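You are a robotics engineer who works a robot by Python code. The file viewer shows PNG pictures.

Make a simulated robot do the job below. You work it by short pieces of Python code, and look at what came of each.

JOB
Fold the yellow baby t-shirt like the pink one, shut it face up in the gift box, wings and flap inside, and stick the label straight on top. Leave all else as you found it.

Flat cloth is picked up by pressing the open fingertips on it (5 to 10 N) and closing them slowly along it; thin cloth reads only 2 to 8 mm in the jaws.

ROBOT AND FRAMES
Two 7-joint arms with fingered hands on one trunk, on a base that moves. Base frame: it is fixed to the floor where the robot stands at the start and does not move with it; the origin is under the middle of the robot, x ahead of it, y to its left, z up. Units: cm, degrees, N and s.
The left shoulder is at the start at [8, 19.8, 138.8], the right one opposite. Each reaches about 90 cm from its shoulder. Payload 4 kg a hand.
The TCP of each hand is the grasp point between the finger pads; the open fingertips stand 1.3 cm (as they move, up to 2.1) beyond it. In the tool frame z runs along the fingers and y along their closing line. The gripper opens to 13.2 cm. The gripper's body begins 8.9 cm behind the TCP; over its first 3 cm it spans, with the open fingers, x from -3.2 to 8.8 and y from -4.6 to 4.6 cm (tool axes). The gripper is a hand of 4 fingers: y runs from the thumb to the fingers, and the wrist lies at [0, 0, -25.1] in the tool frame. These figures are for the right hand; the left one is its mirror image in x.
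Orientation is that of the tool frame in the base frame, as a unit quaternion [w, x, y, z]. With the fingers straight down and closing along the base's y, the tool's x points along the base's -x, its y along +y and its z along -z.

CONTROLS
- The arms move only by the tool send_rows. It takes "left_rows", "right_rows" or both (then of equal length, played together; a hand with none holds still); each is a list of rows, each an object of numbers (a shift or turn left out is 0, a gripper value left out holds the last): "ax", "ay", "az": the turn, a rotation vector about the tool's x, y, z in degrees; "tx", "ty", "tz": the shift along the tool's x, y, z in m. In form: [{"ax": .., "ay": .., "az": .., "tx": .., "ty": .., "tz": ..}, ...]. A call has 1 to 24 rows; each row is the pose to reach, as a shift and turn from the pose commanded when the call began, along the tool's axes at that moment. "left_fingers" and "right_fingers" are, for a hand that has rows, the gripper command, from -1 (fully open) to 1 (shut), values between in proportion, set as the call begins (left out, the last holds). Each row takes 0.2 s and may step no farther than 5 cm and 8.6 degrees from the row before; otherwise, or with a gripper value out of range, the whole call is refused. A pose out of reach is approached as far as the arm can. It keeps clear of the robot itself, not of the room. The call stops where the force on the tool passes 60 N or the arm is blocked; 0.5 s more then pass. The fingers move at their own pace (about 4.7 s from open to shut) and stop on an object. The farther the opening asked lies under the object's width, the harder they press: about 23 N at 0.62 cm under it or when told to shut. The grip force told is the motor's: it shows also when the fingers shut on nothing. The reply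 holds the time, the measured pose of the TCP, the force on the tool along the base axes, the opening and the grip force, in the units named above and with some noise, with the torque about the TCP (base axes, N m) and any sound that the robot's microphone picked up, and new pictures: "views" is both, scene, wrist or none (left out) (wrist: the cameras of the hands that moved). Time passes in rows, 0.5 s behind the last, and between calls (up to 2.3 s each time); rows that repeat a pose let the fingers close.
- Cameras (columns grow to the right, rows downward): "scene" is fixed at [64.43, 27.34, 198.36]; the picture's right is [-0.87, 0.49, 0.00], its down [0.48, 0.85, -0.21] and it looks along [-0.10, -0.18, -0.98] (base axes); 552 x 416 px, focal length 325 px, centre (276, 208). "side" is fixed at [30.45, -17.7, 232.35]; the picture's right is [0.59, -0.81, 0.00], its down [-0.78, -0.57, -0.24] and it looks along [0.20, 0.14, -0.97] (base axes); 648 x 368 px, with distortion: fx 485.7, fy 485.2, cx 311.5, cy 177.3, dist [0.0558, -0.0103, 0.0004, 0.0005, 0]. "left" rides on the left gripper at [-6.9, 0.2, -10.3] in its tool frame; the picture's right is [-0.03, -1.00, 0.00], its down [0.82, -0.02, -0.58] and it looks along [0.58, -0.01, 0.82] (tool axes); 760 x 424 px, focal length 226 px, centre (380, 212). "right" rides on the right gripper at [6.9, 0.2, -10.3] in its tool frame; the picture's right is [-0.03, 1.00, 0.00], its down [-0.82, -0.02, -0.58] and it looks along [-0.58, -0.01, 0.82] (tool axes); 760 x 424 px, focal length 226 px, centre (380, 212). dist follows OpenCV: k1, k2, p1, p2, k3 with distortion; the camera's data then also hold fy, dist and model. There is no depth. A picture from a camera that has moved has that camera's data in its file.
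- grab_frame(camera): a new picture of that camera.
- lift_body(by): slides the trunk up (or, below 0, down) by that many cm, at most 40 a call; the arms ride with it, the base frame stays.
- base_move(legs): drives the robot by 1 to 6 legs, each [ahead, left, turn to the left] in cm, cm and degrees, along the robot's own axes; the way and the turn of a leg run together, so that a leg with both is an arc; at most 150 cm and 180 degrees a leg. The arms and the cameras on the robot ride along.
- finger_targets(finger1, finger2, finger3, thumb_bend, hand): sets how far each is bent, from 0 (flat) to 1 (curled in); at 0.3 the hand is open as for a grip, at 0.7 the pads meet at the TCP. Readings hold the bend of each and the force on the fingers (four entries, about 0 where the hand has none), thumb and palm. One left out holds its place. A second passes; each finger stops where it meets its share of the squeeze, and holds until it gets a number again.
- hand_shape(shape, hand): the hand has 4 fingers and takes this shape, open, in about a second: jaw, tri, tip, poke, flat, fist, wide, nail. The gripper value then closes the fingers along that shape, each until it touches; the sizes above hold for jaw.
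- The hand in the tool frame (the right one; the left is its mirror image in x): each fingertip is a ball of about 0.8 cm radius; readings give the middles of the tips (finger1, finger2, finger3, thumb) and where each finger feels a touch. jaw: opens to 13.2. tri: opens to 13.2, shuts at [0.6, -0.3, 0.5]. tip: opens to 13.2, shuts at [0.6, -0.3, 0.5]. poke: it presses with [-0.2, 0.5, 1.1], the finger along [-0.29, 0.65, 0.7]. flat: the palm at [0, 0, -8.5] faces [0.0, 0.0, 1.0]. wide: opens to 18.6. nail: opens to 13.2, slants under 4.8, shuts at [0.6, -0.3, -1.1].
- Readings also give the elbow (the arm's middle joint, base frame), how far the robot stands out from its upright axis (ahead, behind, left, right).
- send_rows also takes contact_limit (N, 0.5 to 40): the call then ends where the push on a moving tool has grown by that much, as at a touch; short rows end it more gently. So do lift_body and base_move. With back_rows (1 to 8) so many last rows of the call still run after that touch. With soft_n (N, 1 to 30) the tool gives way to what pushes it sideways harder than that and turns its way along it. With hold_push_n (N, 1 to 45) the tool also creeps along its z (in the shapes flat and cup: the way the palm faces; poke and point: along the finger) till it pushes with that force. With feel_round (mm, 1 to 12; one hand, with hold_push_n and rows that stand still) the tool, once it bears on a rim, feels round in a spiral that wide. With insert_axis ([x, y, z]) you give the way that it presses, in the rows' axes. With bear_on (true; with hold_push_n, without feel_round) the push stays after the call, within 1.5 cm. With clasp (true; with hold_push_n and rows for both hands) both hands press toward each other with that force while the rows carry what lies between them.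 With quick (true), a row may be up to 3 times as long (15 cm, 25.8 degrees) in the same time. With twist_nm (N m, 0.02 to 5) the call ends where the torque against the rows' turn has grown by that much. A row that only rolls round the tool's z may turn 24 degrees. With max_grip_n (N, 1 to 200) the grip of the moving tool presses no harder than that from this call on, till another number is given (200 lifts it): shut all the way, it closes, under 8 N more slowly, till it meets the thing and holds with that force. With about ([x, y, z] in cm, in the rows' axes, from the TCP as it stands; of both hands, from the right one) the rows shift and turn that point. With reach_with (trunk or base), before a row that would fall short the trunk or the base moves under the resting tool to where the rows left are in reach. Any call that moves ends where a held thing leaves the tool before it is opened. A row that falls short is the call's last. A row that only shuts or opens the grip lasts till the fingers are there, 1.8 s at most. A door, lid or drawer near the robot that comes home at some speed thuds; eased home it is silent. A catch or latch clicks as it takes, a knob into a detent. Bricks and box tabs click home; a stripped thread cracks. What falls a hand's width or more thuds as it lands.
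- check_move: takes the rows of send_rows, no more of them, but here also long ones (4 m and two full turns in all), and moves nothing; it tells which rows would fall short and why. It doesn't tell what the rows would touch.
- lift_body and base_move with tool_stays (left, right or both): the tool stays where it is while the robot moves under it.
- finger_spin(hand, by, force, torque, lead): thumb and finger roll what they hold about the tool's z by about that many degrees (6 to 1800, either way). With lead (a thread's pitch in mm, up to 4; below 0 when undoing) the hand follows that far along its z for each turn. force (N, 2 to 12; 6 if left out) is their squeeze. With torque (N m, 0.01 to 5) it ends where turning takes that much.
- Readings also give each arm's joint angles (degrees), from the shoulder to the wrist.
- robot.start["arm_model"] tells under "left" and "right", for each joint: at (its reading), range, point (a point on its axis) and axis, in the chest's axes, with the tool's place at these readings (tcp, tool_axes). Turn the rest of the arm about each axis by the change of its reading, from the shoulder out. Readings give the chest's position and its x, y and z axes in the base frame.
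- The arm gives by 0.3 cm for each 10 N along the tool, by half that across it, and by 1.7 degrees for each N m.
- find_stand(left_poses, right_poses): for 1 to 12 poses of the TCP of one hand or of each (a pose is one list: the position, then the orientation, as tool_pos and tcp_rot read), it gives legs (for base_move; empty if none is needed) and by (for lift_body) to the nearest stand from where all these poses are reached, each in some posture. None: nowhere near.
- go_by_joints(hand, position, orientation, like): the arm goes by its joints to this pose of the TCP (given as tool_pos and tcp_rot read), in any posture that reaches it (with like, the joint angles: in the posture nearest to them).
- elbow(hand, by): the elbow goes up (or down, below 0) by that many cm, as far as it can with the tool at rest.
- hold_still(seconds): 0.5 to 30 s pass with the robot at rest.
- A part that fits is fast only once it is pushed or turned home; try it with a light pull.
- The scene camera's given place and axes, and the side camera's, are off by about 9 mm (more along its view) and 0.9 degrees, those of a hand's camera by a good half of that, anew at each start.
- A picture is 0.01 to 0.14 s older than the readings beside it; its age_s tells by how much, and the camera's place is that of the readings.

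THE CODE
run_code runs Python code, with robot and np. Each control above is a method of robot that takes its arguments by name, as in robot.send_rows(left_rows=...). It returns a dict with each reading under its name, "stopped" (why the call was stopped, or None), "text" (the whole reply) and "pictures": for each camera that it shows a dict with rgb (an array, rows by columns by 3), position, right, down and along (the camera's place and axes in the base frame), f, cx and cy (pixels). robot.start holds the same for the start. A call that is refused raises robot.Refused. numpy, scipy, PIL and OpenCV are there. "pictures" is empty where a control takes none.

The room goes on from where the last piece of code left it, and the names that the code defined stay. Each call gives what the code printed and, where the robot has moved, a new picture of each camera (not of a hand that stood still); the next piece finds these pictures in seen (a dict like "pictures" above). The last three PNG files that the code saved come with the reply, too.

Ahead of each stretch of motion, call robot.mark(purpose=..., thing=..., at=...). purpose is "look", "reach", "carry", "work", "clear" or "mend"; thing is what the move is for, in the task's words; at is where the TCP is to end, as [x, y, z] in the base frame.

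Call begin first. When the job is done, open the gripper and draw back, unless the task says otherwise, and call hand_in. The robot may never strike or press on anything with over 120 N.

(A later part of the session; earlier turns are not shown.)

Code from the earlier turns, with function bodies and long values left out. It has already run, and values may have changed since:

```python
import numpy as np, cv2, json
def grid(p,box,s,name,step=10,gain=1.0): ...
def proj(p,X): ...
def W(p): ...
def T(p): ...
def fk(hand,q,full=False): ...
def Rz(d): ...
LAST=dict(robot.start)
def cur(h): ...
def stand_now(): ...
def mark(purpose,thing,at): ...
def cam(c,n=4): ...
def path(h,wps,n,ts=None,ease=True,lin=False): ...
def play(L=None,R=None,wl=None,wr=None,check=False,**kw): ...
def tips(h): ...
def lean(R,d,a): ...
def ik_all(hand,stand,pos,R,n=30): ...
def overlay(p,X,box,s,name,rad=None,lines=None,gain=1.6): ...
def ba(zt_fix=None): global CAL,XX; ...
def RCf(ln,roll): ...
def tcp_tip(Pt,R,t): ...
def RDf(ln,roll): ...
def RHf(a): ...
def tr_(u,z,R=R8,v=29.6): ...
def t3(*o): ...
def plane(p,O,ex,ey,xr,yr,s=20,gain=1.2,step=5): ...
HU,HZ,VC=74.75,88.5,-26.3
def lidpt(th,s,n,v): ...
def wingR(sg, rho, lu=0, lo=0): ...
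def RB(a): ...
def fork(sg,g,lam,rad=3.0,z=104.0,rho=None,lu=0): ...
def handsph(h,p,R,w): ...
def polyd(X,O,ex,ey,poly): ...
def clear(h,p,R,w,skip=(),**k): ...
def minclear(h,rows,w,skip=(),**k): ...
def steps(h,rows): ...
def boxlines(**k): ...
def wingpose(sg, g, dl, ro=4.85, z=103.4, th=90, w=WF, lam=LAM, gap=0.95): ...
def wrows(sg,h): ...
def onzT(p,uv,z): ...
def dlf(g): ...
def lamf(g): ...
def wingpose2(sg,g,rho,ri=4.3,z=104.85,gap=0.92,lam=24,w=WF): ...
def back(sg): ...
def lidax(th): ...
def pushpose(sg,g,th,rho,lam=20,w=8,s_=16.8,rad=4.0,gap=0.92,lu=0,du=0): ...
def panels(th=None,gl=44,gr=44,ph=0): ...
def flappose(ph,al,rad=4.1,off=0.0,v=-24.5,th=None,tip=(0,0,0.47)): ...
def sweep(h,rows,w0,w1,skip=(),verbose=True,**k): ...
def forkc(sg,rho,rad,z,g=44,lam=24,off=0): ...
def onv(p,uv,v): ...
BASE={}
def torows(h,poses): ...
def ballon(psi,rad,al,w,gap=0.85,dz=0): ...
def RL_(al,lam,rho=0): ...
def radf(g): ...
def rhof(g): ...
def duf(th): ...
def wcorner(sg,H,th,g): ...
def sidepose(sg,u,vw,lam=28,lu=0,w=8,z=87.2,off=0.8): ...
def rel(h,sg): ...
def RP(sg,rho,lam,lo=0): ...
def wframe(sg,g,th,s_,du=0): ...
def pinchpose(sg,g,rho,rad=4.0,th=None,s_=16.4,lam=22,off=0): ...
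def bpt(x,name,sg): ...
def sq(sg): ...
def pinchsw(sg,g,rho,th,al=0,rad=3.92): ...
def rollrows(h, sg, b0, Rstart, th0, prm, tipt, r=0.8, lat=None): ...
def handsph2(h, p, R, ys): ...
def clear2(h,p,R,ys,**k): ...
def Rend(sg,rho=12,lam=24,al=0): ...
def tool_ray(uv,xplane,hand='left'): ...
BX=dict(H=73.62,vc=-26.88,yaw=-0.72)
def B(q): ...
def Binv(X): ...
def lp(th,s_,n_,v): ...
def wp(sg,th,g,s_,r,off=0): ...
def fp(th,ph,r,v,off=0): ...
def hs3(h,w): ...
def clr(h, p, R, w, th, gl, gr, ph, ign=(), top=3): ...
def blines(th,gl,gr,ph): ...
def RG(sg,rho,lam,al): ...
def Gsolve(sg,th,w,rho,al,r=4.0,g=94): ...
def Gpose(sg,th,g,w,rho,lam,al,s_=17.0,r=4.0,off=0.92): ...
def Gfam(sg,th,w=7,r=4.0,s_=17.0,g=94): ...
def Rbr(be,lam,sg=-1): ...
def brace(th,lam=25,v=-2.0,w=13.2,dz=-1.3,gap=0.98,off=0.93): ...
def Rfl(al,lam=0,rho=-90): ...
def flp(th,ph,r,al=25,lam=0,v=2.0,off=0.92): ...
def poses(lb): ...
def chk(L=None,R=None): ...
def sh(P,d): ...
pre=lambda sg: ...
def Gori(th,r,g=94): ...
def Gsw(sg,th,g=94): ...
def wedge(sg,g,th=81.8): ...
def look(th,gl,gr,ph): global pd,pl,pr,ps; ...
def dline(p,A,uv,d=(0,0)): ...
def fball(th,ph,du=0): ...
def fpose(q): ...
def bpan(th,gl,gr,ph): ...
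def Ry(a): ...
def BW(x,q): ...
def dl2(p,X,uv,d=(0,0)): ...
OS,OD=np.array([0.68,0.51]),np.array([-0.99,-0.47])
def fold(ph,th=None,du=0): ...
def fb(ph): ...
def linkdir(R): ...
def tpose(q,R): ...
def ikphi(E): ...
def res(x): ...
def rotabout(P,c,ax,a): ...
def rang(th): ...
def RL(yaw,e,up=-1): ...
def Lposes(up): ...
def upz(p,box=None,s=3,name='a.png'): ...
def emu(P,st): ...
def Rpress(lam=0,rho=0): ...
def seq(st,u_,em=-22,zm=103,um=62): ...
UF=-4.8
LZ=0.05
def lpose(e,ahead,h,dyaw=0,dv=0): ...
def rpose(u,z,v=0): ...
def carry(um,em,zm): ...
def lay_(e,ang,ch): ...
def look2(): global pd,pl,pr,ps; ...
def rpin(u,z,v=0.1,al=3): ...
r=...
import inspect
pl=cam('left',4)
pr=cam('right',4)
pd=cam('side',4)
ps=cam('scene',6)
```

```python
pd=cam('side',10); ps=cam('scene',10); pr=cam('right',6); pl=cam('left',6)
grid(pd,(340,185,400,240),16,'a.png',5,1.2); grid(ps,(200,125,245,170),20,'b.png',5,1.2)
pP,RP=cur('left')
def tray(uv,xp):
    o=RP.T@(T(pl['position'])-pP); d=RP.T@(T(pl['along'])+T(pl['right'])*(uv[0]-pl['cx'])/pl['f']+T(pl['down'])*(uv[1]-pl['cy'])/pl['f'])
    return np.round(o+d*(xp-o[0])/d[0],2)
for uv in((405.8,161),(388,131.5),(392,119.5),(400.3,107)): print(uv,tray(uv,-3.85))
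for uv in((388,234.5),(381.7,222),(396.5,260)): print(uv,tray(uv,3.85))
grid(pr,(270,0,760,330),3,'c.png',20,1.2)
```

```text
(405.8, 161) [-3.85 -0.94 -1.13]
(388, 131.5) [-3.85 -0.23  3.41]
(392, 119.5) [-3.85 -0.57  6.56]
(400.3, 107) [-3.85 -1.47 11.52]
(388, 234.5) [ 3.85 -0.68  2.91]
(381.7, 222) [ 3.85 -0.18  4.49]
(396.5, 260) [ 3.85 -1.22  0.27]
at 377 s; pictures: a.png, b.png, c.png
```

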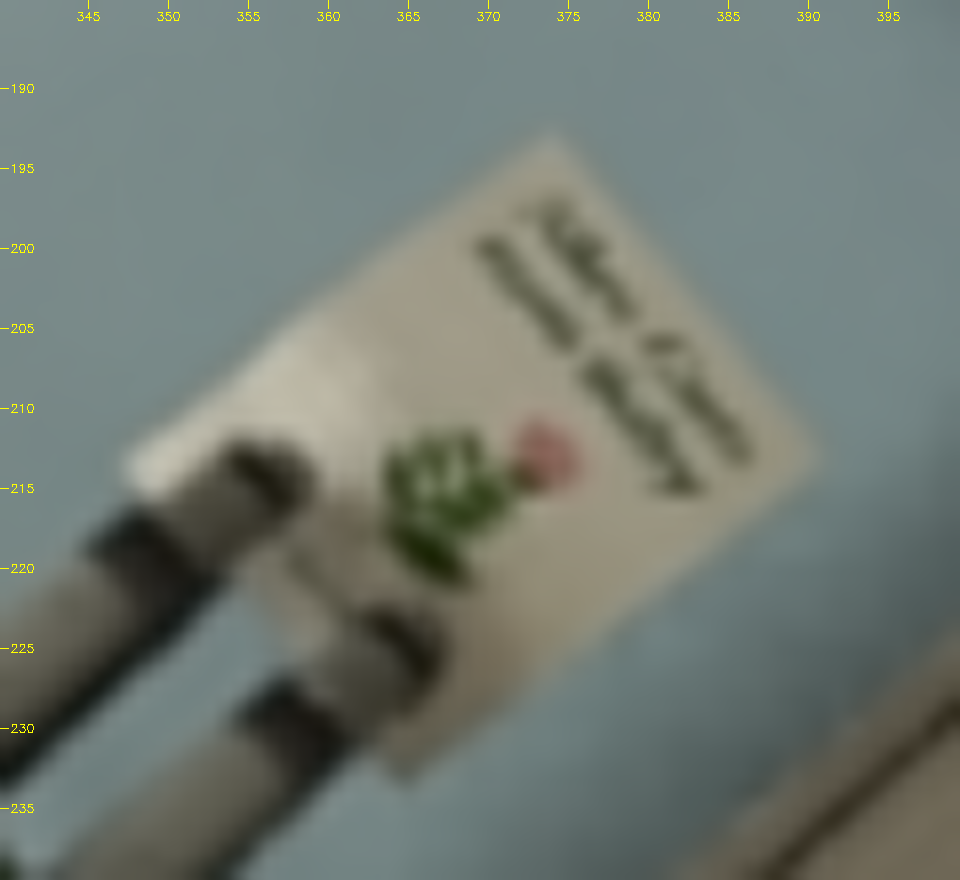

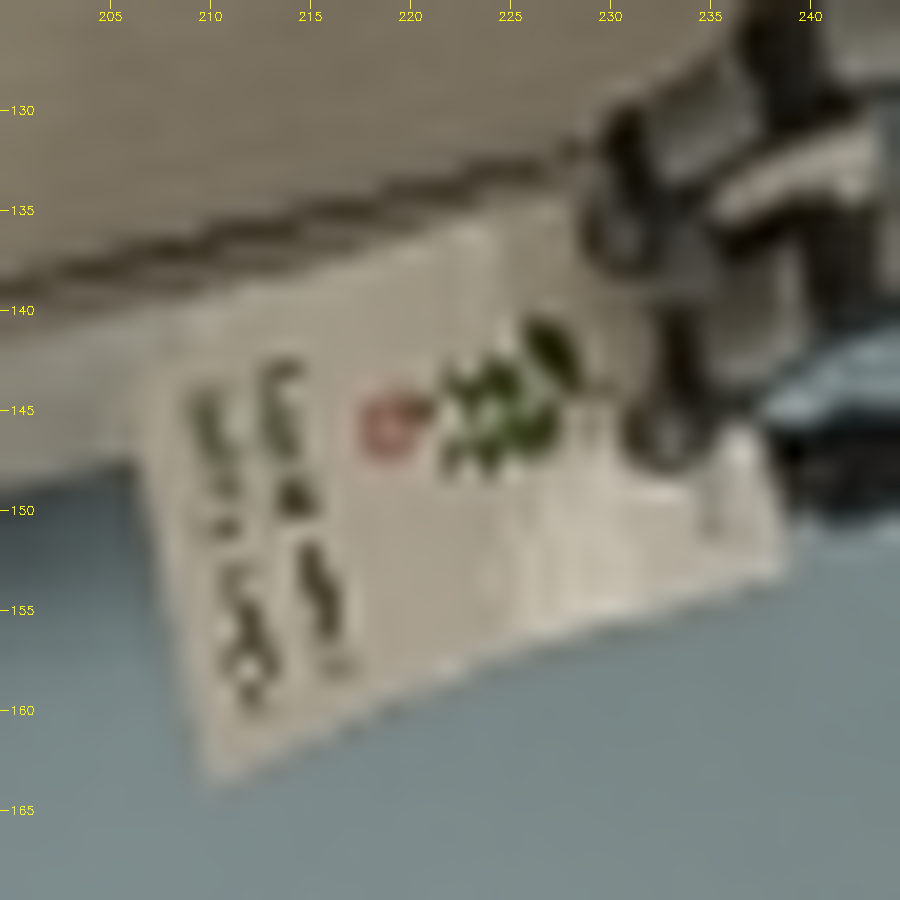

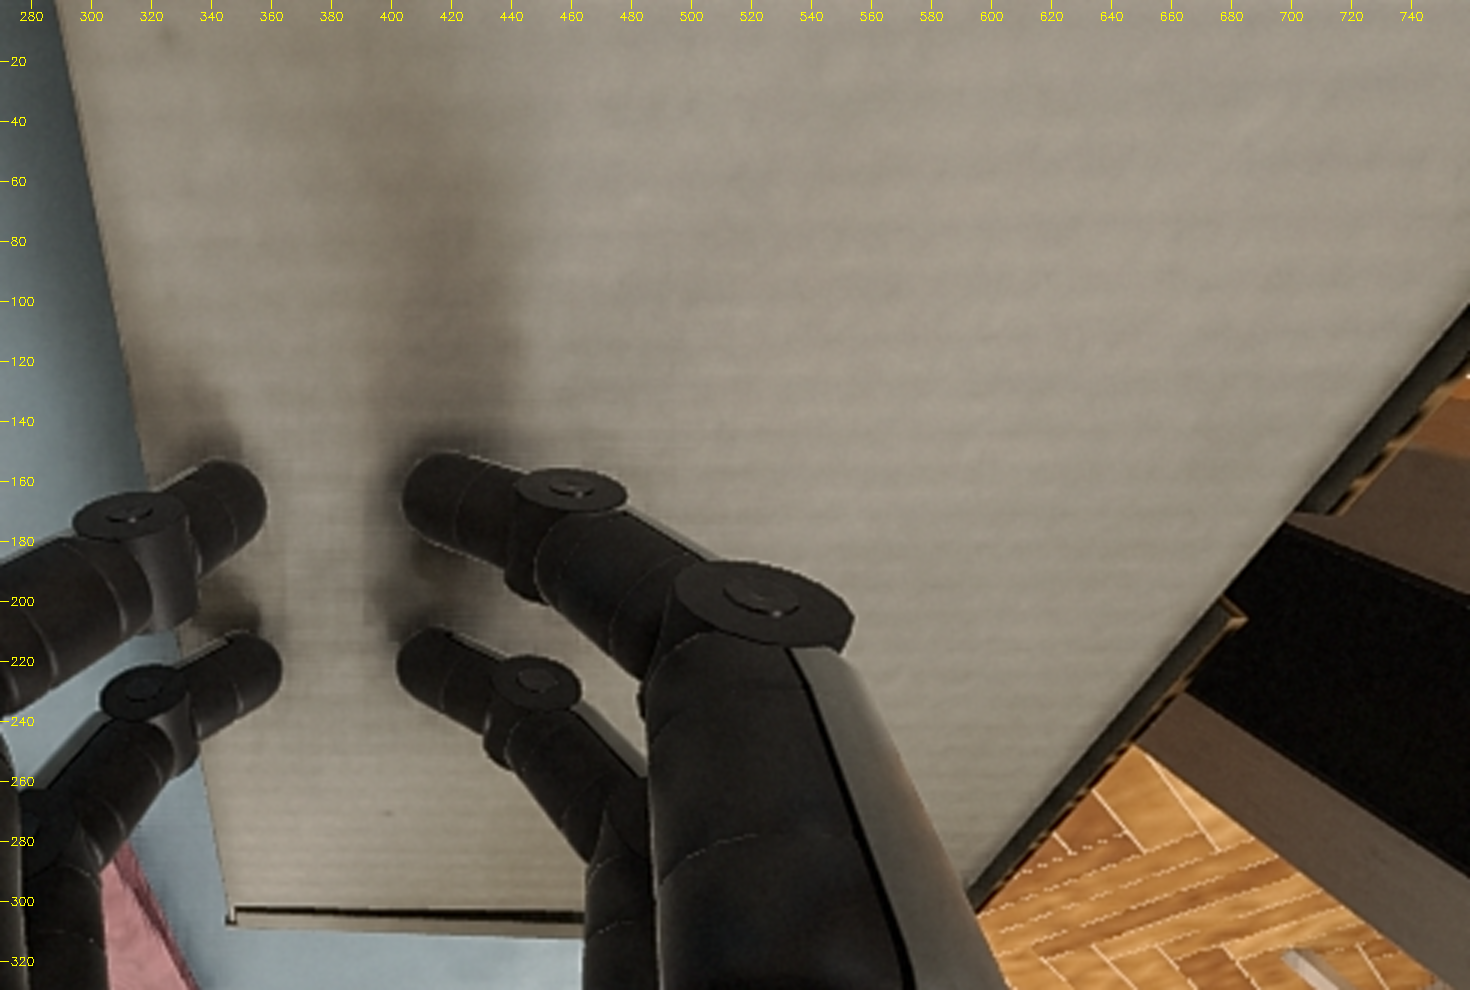

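```python
A_=lambda uv,o=0: np.array(uv,float)+0.5-o
inT=lambda X: np.round(RP.T@(X-pP),2)
obs={'FR':[(pd,A_((391,212.7),OD)),(pl,A_((400.3,107)))],'NR':[(pd,A_((364.8,233.8),OD)),(pl,A_((405.8,161)))],'NL':[(pd,A_((347.2,213.3),OD)),(pl,A_((396.5,260))),(ps,A_((239,153.3),OS))],'FL':[(pd,A_((374,192.6),OD)),(ps,A_((210,164.3),OS))]}
C={}
for k,o in obs.items():
    X,e_=t3(*o); C[k]=X; print(k,X,inT(X),e_)
for a,b in(('NR','FR'),('NL','FL'),('FR','FL'),('NR','NL')):
    d=C[b]-C[a]; print(a,b,np.linalg.norm(d).round(2),np.degrees(np.arctan2(d[1],d[0])).round(1))
print('tips in side',proj(pd,W(tips('left')))-0.5+OD)
for nm,uvs in(('rear',[(290,0),(345,306)]),('left',[(346,307.5),(463,312)]),('front',[(759,127),(596,303)])):
    P=[Binv(onzT(pr,uv,88.5)) for uv in uvs]; d=P[1]-P[0]; print(nm,P,np.degrees(np.arctan2(d[1],d[0])))
Cd=[onzT(pd,np.array(uv)-OD,88.5) for uv in((416.3,210),(360.5,257.3),(423.5,328),(479,278))]; print([Binv(c) for c in Cd],[round(np.degrees(np.arctan2(*(Cd[(i+1)%4]-Cd[i])[[1,0]]))%90-90,1) for i in range(4)])
print(Binv(tips('right')))
```

```text
FR [ 66.91 -10.3   93.95] [-3.93 -1.48 11.06] [np.float64(0.2), np.float64(0.5)]
NR [56.44 -9.34 97.86] [-3.62 -1.05 -0.14] [np.float64(0.7), np.float64(3.8)]
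NL [57.06 -2.01 97.55] [ 3.74 -1.27  0.11] [np.float64(0.3), np.float64(0.6), np.float64(0.3)]
FL [67.62 -2.83 93.7 ] [ 3.57 -1.62 11.37] [np.float64(0.2), np.float64(0.2)]
NR FR 11.22 -5.2
NL FL 11.27 -4.4
FR FL 7.51 84.6
NR NL 7.37 85.2
tips in side [[363.32 224.84]
 [355.11 214.79]
 [352.55 217.75]
 [361.09 227.74]]
rear [array([-0.88, -8.42,  0.  ]), array([-0.64, 12.62,  0.  ])] 89.3664517298846
left [array([-0.71, 12.86,  0.  ]), array([-11.49,  12.94,   0.  ])] 179.57328283502395
front [array([-22.32,  -3.22,   0.  ]), array([-21.99,  10.96,   0.  ])] 88.68587074459289
[array([-0.58, 12.66,  0.  ]), array([-22.57,  12.87,   0.  ]), array([-22.05, -12.98,   0.  ]), array([ -0.46, -13.18,   0.  ])] [np.float64(-4.2), np.float64(-2.4), np.float64(-4.1), np.float64(-3.3)]
[[-6.25 -1.79  0.91]
 [-6.37  1.95  0.9 ]
 [-2.52  1.88  1.2 ]
 [-2.39 -1.73  1.23]]
at 377 s; pictures: none, as the robot has not moved
```

```python
layOld=lay_(32,13.3,7.48); pinOld=cur('right')
o_=B((-0.75,-0.05,0)); BX.update(H=float(o_[0]),vc=float(o_[1]),yaw=-4.0); print(BX)
tgt=[B(q) for q in((UF,3.8,LZ),(UF,-3.8,LZ),(UF-11.45,-3.8,LZ),(UF-11.45,3.8,LZ),(UF,3.8,LZ))]
DY=1.1; DV=0.0
def lp2(e,ahead,h,dv=None,dy=None):
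    R=RL(BX['yaw']+(DY if dy is None else dy),e,1); return tcp_tip(B((UF-ahead,DV if dv is None else dv,LZ+h)),R,(0,-0.6,0.45)),R
def jp(h,q,st=None):
    st=st or stand_now(); return fk(h,np.array(q,float),True)[2]@Rz(st[2]).T+np.array([st[0],st[1],st[3]])
def segd(P,Q):
    a=np.vstack([np.linspace(P[i],P[i+1],20) for i in range(len(P)-1)]); b=np.vstack([np.linspace(Q[i],Q[i+1],20) for i in range(len(Q)-1)])
    D=np.linalg.norm(a[:,None]-b[None],axis=2); i,j=np.unravel_index(D.argmin(),D.shape); return round(D.min(),1),round(i/20,1),round(j/20,1)
qL=np.array(LAST['left_joint angles']); qR=np.array(LAST['right_joint angles'])
def near(h,P,q0,n=16):
    S=[s for s in ik_all(h,stand_now(),*P,n=n) if s[0]>0 and s[1][5]*q0[5]>0]; return sorted(S,key=lambda s:s[1][2])
print(jp('right',qR).round(1))
for nm,P in(('old',layOld),('new34',lp2(34,10.3,3.05)),('new40',lp2(40,10.4,2.6))):
    S=near('left',P,qL); print(nm,Binv(P[0]),[(round(q[2]),segd(jp('right',qR)[2:6],np.vstack([jp('left',q)[3:],P[0]-9*P[1][:,2]]))) for m,q in S[::3]],[clr('left',*P,w,0,89,89,90,top=1)[0] for w in(1.1,2.2,3.2)])
```

```text
{'H': 73.29834042770233, 'vc': -27.572808446774427, 'yaw': -4.0}
[[ 19.5 -19.7 149.9]
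 [ 19.5 -19.7 139.9]
 [ 21.8 -20.  123.3]
 [ 37.9 -22.4 117.8]
 [ 47.7 -23.9 114.6]
 [ 68.2 -27.  115.2]
 [ 68.6 -27.  108.2]]
old [-13.91  -0.25   3.21] [(-18, (np.float64(12.2), np.float64(1.3), np.float64(1.8))), (6, (np.float64(12.1), np.float64(1.2), np.float64(1.8))), (30, (np.float64(11.8), np.float64(1.2), np.float64(1.8)))] [(0.37, 'lid', 'iRd'), (0.09, 'lid', 'iRd'), (-0.2, 'lid', 'iRd')]
new34 [-15.14  -0.     3.85] [(-18, (np.float64(11.2), np.float64(1.2), np.float64(1.8))), (6, (np.float64(11.2), np.float64(1.2), np.float64(1.8))), (30, (np.float64(11.0), np.float64(1.2), np.float64(1.8)))] [(1.11, 'lid', 'iRd'), (0.84, 'lid', 'iRd'), (0.56, 'lid', 'iRd')]
new40 [-15.16   0.     3.4 ] [(-18, (np.float64(9.2), np.float64(1.4), np.float64(1.9))), (6, (np.float64(9.2), np.float64(1.4), np.float64(1.9))), (30, (np.float64(9.1), np.float64(1.3), np.float64(1.8)))] [(0.97, 'lid', 'iRd'), (0.71, 'lid', 'iRtip'), (0.33, 'lid', 'iRtip')]
at 377 s; pictures: none, as the robot has not moved
```

```python
layN=lp2(32,10.45,2.7); print([clr('left',*layN,w,0,89,89,90,top=1)[0] for w in(1.1,2.2,3.2)])
qLn=min(near('left',layN,qL),key=lambda s:abs(s[1][2]-qL[2]))[1]; print(qLn.round())
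def hh(PL,wl,PR,wr):
    a,la=hs3('left',wl); b,lb=hs3('right',wr); X=PL[0]+a[:,:3]@PL[1].T; Y=PR[0]+b[:,:3]@PR[1].T
    D=np.linalg.norm(X[:,None]-Y[None],axis=2)-a[:,3][:,None]-b[:,3][None]; i,j=np.unravel_index(D.argmin(),D.shape); return round(float(D.min()),1),la[i],lb[j]
for u,w in((-5.5,2.3),(-6.3,2.3),(-6.75,1.6)):
    P=rpose(u,0.2); print(u,hh(layN,1.1,P,w),hh(layN,3,P,w))
    for dz in(0,2.5):
        st=stand_now(); st=st[:3]+(st[3]+dz,)
        S=sorted([s for s in ik_all('right',st,*P,n=16) if s[0]>0 and s[1][5]>0],key=lambda s:s[1][2])
        print('  ',dz,[(round(q[2]),round(m),float(segd(jp('right',q,st)[2:6],np.vstack([jp('left',qLn)[3:],layN[0]-9*layN[1][:,2]]))[0])) for m,q in S])
```

```text
[(0.66, 'lid', 'iRd'), (0.38, 'lid', 'iRd'), (0.09, 'lid', 'iRd')]
[ -69.   14.   39.   23.   98.   74. -110.]
-5.5 (2.4, 'oFtip', 'oFm') (1.7, 'oFtip', 'oFm')
   0 [(-18, 8, 5.7), (-10, 16, 5.7), (-2, 24, 5.8), (6, 31, 6.1), (14, 30, 6.5), (22, 28, 7.2), (30, 27, 8.0), (39, 25, 9.1), (47, 22, 10.4), (55, 20, 12.1), (63, 17, 14.0), (71, 2, 16.4)]
   2.5 [(-18, 8, 7.8), (-10, 16, 7.8), (-2, 24, 7.9), (6, 26, 8.2), (14, 25, 8.7), (22, 24, 9.5), (30, 23, 10.4), (39, 21, 11.6), (47, 19, 13.0), (55, 16, 14.6), (63, 8, 16.7)]
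-6.3 (1.7, 'oFd', 'oFm') (0.9, 'oFtip', 'oFm')
   0 [(-18, 8, 5.0), (-10, 16, 4.9), (-2, 24, 5.1), (6, 32, 5.3), (14, 30, 5.8), (22, 29, 6.5), (30, 27, 7.3), (39, 26, 8.4), (47, 23, 9.7), (55, 21, 11.2), (63, 18, 12.9), (71, 8, 15.1)]
   2.5 [(-18, 8, 7.1), (-10, 16, 7.1), (-2, 24, 7.2), (6, 27, 7.6), (14, 26, 8.1), (22, 25, 8.8), (30, 23, 9.7), (39, 22, 10.8), (47, 20, 12.1), (55, 17, 13.6), (63, 13, 15.5)]
-6.75 (1.3, 'oFd', 'oFm') (0.6, 'oFtip', 'oFm')
   0 [(-18, 8, 4.6), (-10, 16, 4.6), (-2, 24, 4.7), (6, 32, 5.0), (14, 31, 5.5), (22, 30, 6.1), (30, 28, 7.0), (39, 26, 8.0), (47, 24, 9.2), (55, 22, 10.7), (63, 19, 12.4), (71, 11, 14.4)]
   2.5 [(-18, 8, 6.8), (-10, 16, 6.8), (-2, 24, 6.9), (6, 27, 7.2), (14, 27, 7.7), (22, 25, 8.4), (30, 24, 9.3), (39, 22, 10.4), (47, 20, 11.6), (55, 18, 13.1), (63, 15, 14.9), (71, 1, 17.1)]
at 377 s; pictures: none, as the robot has not moved
```

```python
BASE.clear()
hov=lp2(20,9.8,4.55+2.3); rh=rpose(-2.0,7.5)
p0,R0=cur('left')
LL=[cur('left')]*2+path('left',[((p0+hov[0])/2+np.array([0,0,0.5]),RL(-3.2,19,1)),hov],14)
RR=path('right',[(cur('right')[0]+np.array([0.2,0,2.5]),None),rh],9)
c=chk(LL,RR); print(c.split('\n')[0],steps('left',LL),steps('right',RR),hov[0])
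Lp=np.array([[x_,y_,z_] for x_ in(-3.9,0,3.8) for y_,z_ in((-0.25,3.6),(-0.6,7.4),(-1.6,11.3))]); S,_=hs3('right',2.3); RRf=RR+[RR[-1]]*10; o=[]
for (p,R),(q,Q_) in zip(LL,RRf):
    X=p+Lp@R.T; Y=q+S[:,:3]@Q_.T; o.append((float(X[:,2].min().round(1)),round(float((np.linalg.norm(X[:,None]-Y[None],axis=2)-S[:,3]).min()),1)))
print(o)
if 'short' not in c and min(b for a,b in o)>2 and min(a for a,b in o)>90.3:
    mark('mend','label',hov[0]); r=play(LL,RR)
    if r['stopped'] is None: BASE['left']=LL[-1]; BASE['right']=RR[-1]
    print(LAST['left_fingertips'],LAST['left_bend'],LAST['left_touch'],T(LAST['right_elbow'])); look2()
```

```text
every row is in reach (np.float64(1.87), np.float64(0.18)) (np.float64(1.04), np.float64(0.69)) [ 58.52 -26.54  96.12]
[(93.7, 13.9), (93.7, 13.9), (93.7, 13.0), (93.6, 11.9), (93.5, 10.7), (93.4, 9.4), (93.2, 8.1), (93.0, 6.8), (92.8, 5.8), (92.5, 4.8), (92.1, 4.3), (91.8, 4.5), (91.5, 4.9), (91.2, 4.7), (90.9, 4.9), (90.7, 5.1)]
t 380.7 stopped None
left pos [ 58.59 -26.61  96.04] z [ 0.94 -0.05 -0.34] y [ 0.34 -0.02  0.94] F [-0.17 -1.86  0.9 ] w 1.1 gf 0.1 ff [0.1, 0.0, 0.7, 0.0, 0.5, 0.0] q [ -72   16   24   41   85   79 -110]
right pos [ 71.17 -27.52  96.7 ] z [ 0.    0.01 -1.  ] y [-1.    0.07 -0.  ] F [ 1.08  0.19 -0.3 ] w 2.42 gf 0.1 ff [0.1, 0.0, 0.0, 0.0, 0.1, 0.0] q [  9  14  57  27 139 120 -46]
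[[-1.74, 0.91, 0.39], [1.78, 1.01, 0.48], [1.77, -1.28, 0.49], [-1.85, -1.37, 0.49]] [0.7, 0.69, 0.67, 0.66] [None, None, [2.12, -0.7, 0.4], [-2.01, -0.74, 0.4]] [ 40.38 -22.81 121.4 ]
at 381 s; pictures: scene, right, left, side, a.png, b.png, c.png
```

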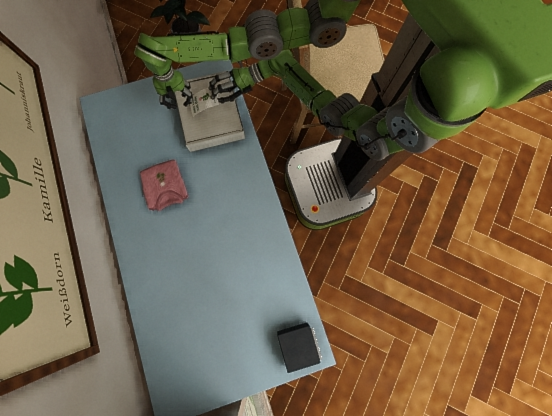

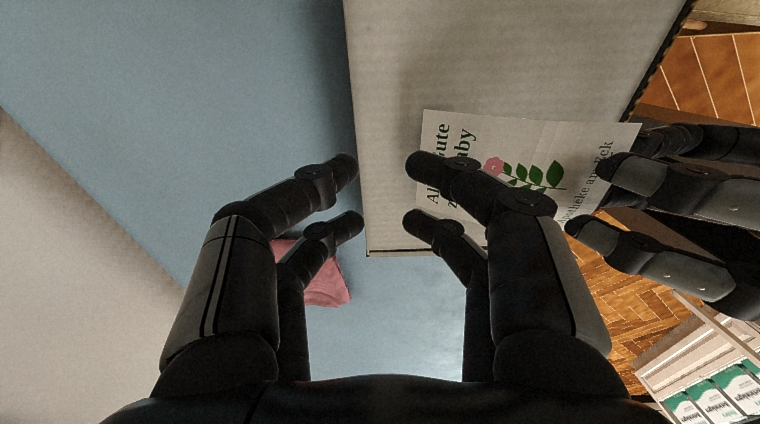

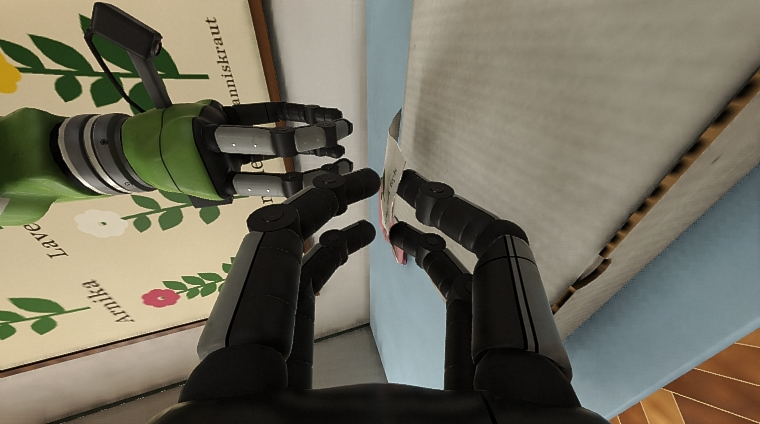

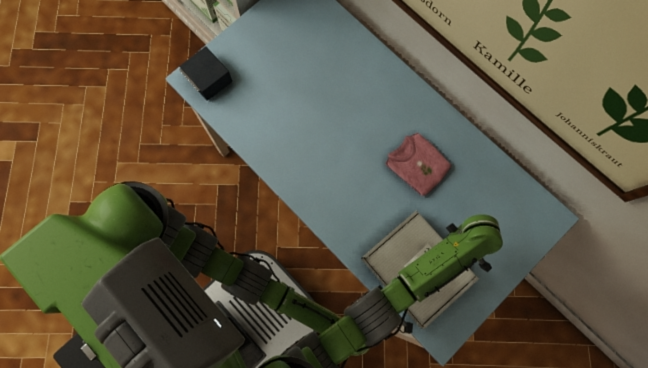

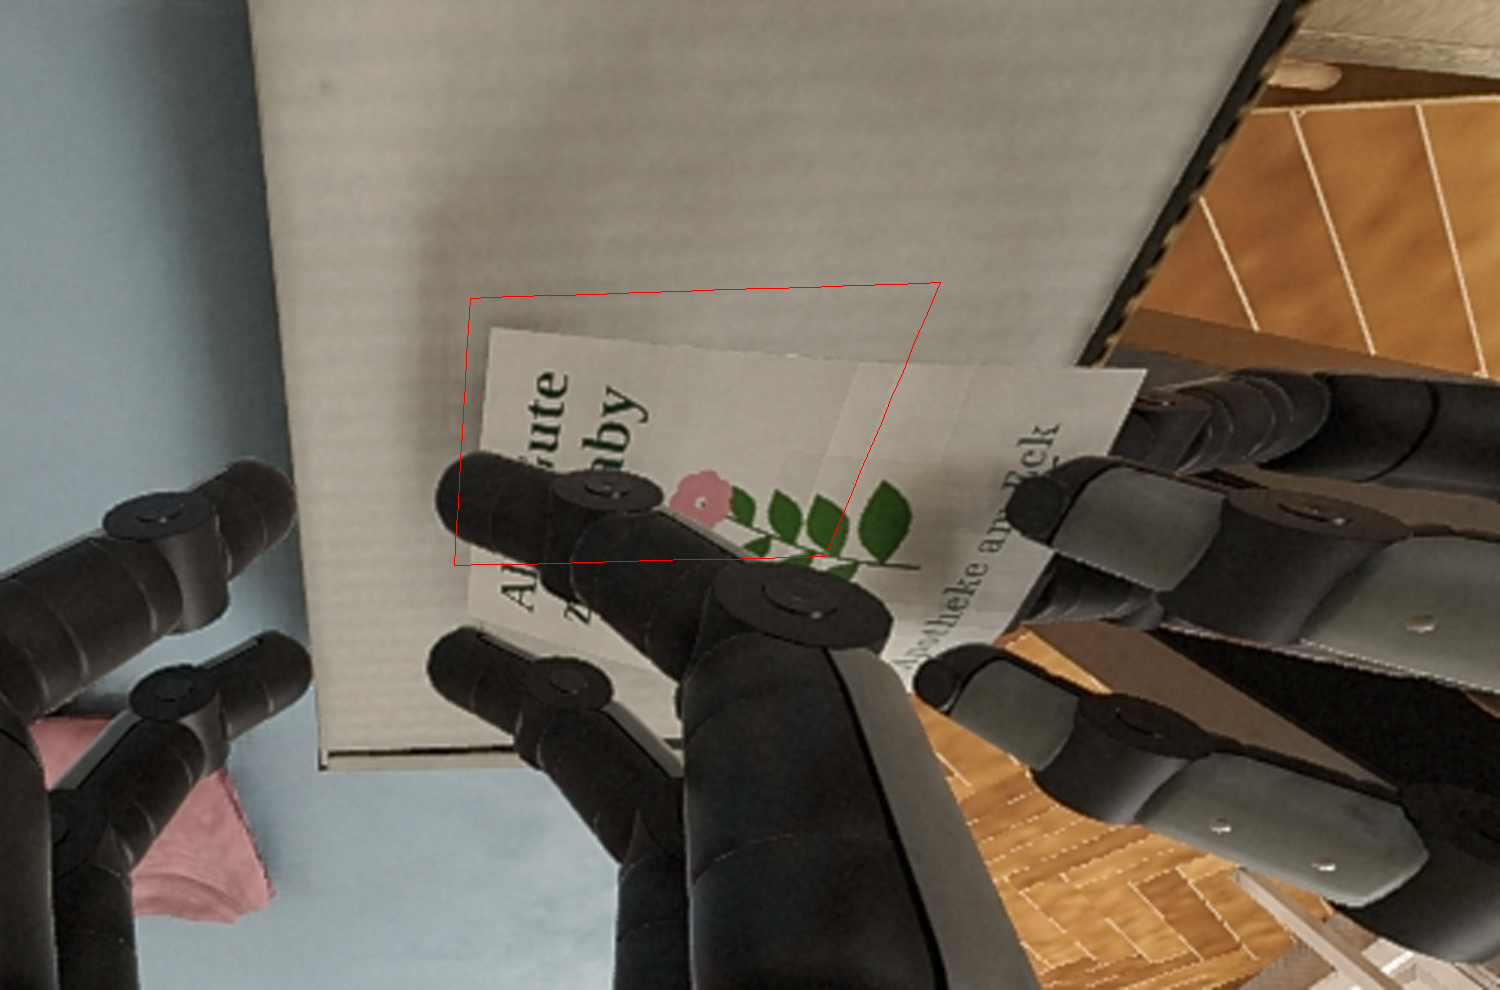

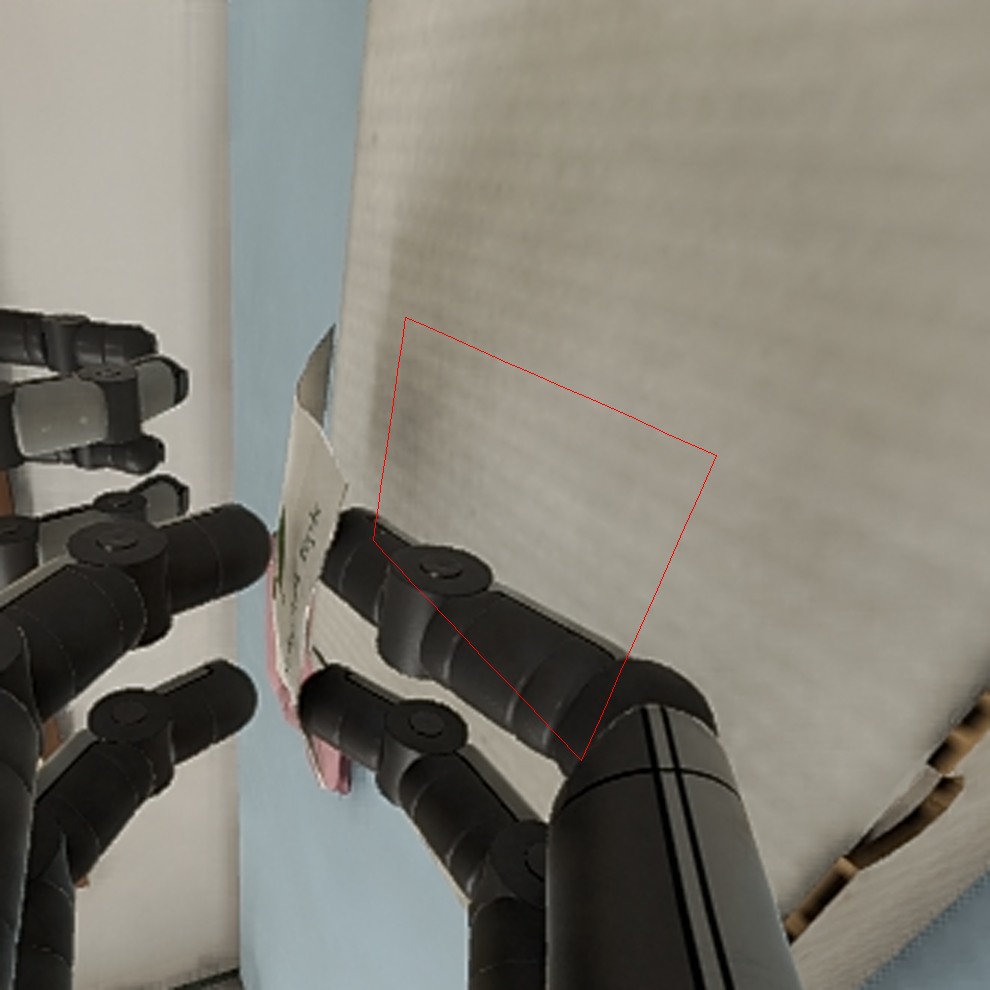

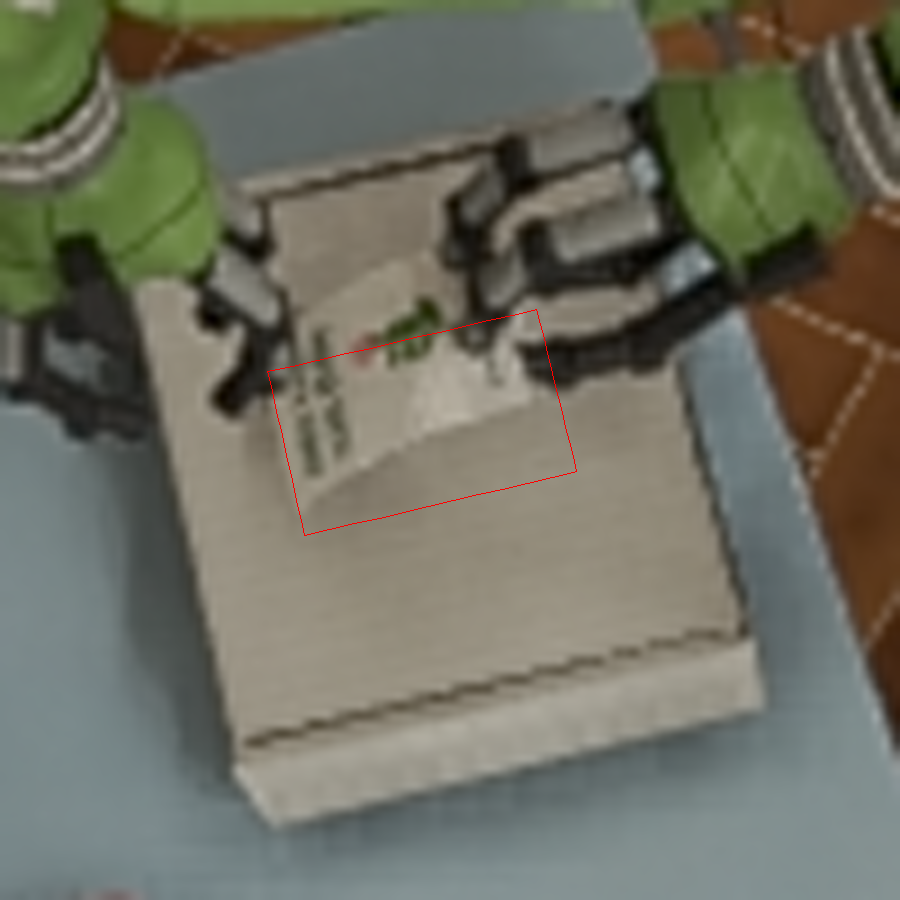

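```python
X,e_=t3((pr,np.array([423.6,108.8])),(pl,np.array([401.6,107.8]))); print('far right',Binv(X),e_)
zf=X[2]
P=[Binv(onzT(pr,np.array(uv)-0.5,zf)) for uv in((423.6,108.8),(420,150),(416,206.5))]; print(P,np.degrees(np.arctan2(-(P[2]-P[0])[0],(P[2]-P[0])[1])))
p,R=cur('left'); o=T(pr['position']); d=onzT(pr,(641.5,122.8),50)-o; n_=R[:,1]; t=((p-1.0*n_-o)@n_)/(d@n_); NR=o+t*d; print('near right',Binv(NR),R.T@(NR-p),'far right in tool',R.T@(X-p)); dd=Binv(X)-Binv(NR); print(np.degrees(np.arctan2(dd[1],dd[0])),np.linalg.norm(dd))
for nm,uvs in(('rear',[(342.7,0),(366,255)]),('left',[(367,256.2),(436,255)]),('front',[(697,1),(627,121)])):
    P=[Binv(onzT(pr,uv,88.5)) for uv in uvs]; d=P[1]-P[0]; print(nm,P,np.degrees(np.arctan2(d[1],d[0])))
grid(pr,(405,95,445,215),8,'a.png',10,1.0)
im=pr['f32'].mean(2); 
for nm,rows_,x0,x1 in(('label',list(range(112,148,4))+list(range(186,206,4)),410,428),('rear',range(4,150,12),336,364)):
    pts=[]
    for y in rows_:
        g=np.diff(im[y-1:y+2,x0:x1].mean(0)); k=g.argmax(); k=min(max(k,1),len(g)-2); s=0.5*(g[k-1]-g[k+1])/(g[k-1]-2*g[k]+g[k+1]); pts.append((x0+k+s+0.5,y))
    Q=np.array([Binv(onzT(pr,uv,zf if nm=='label' else 88.5)) for uv in pts]); a=np.polyfit(Q[:,1],Q[:,0],1); print(nm,np.round(Q[:,:2],2).tolist(),-np.degrees(a[0]),a[1])
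```

```text
far right [-4.96 -3.67  2.45] [np.float64(0.8), np.float64(0.6)]
[array([-4.96, -3.62,  2.45]), array([-4.93, -0.82,  2.45]), array([-4.95,  4.21,  2.45])] -0.1138248948106333
near right [-15.29  -3.47   6.68] [-3.4 -1.  -0.3] far right in tool [-3.82 -1.51 10.85]
-1.137256883272143 11.170986467900887
rear [array([-0.01, -9.37,  0.  ]), array([ 0.03, 12.73,  0.  ])] 89.89456020520596
left [array([-0.07, 12.94,  0.  ]), array([-8.2 , 12.94,  0.  ])] 179.96073345853108
front [array([-21.41,  -8.66,   0.  ]), array([-21.4 ,  -1.73,   0.  ])] 89.95029596583238
label [[-4.95, -3.39], [-4.96, -3.14], [-4.98, -2.88], [-4.94, -2.62], [-4.95, -2.35], [-4.96, -2.08], [-4.93, -1.8], [-4.95, -1.52], [-4.94, -1.23], [-4.9, 2.24], [-4.93, 2.61], [-4.88, 3.0], [-4.9, 3.39], [-4.92, 3.79]] -0.5008105223464533 -4.931878514998092
rear [[0.02, -9.2], [0.03, -8.64], [0.03, -8.06], [0.02, -7.44], [-0.0, -6.8], [0.0, -6.12], [0.01, -5.41], [0.01, -4.66], [0.0, -3.86], [-0.01, -3.02], [-0.03, -2.13], [-0.03, -1.19], [-0.02, -0.18]] 0.3588836901220856 -0.029662178194351317
at 381 s; pictures: a.png
```

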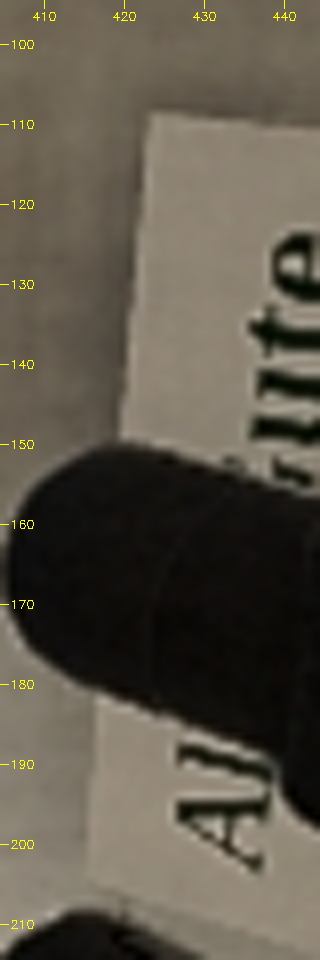

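```python
LL=[lp2(20,9.8,h) for h in(6.5,5.8,5.1,4.6)]+[lp2(*a) for a in((21.5,9.9,4.2),(24,10.02,3.8),(26.5,10.12,3.4),(29,10.18,3.05),(31,10.2,2.8),(32,10.2,2.7))]
RR=path('right',[rpin(-7.2,0.75)],13)
print(steps('left',LL),steps('right',RR),[clr('left',p,R,1.1,0,89,89,90,top=1)[0][0] for p,R in LL],[hh(a,1.1,b,2.3)[0] for a,b in zip(LL+[LL[-1]]*3,RR)])
c=chk(LL,RR); print(c.split('\n')[0])
if 'short' not in c:
    mark('carry','label',LL[-1][0]); r=play(LL,RR,contact_limit=8)
    if r['stopped'] is None: BASE['left']=LL[-1]; BASE['right']=RR[-1]
    else: BASE.clear()
    print(T(LAST['right_elbow']),Binv(tips('right')),Binv(tips('left')),LAST['left_touch']); look2()
```

```text
(np.float64(0.7), np.float64(2.5)) (np.float64(0.65), np.float64(0.27)) [3.45, 2.75, 2.05, 1.55, 1.3, 1.15, 1.01, 0.86, 0.71, 0.66] [6.1, 6.0, 5.9, 5.6, 5.4, 5.0, 4.5, 4.0, 3.6, 3.1, 2.8, 2.5, 2.3]
every row is in reach
t 384.4 stopped None
left pos [ 58.3  -26.55  91.87] z [ 0.85 -0.04 -0.53] y [ 0.53 -0.03  0.85] F [ 0.82 -3.41  0.9 ] w 1.1 gf 0.7 ff [0.1, 0.1, 0.6, 0.1, 0.5, 0.0] q [ -69   17   25   39   99   77 -116]
right pos [ 67.91 -27.05  90.06] z [ 0.05  0.01 -1.  ] y [-1.    0.07 -0.05] F [2.51 0.15 0.9 ] w 2.42 gf 0.0 ff [0.4, 0.0, 0.0, 0.0, 0.0, 0.0] q [  9   2  55  37 145 110 -40]
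[ 36.11 -22.26 117.  ] [[-7.47 -1.59  0.96]
 [-7.35  2.02  0.95]
 [-3.5   1.94  1.23]
 [-3.36 -1.67  1.21]] [[-14.18  -1.75   3.94]
 [-14.12   1.77   3.97]
 [-15.33   1.73   2.02]
 [-15.3   -1.89   1.95]] [None, None, [2.11, -0.66, 0.42], [-1.98, -0.6, 0.41]]
at 384 s; pictures: scene, right, left, side, a.png, b.png, c.png
```

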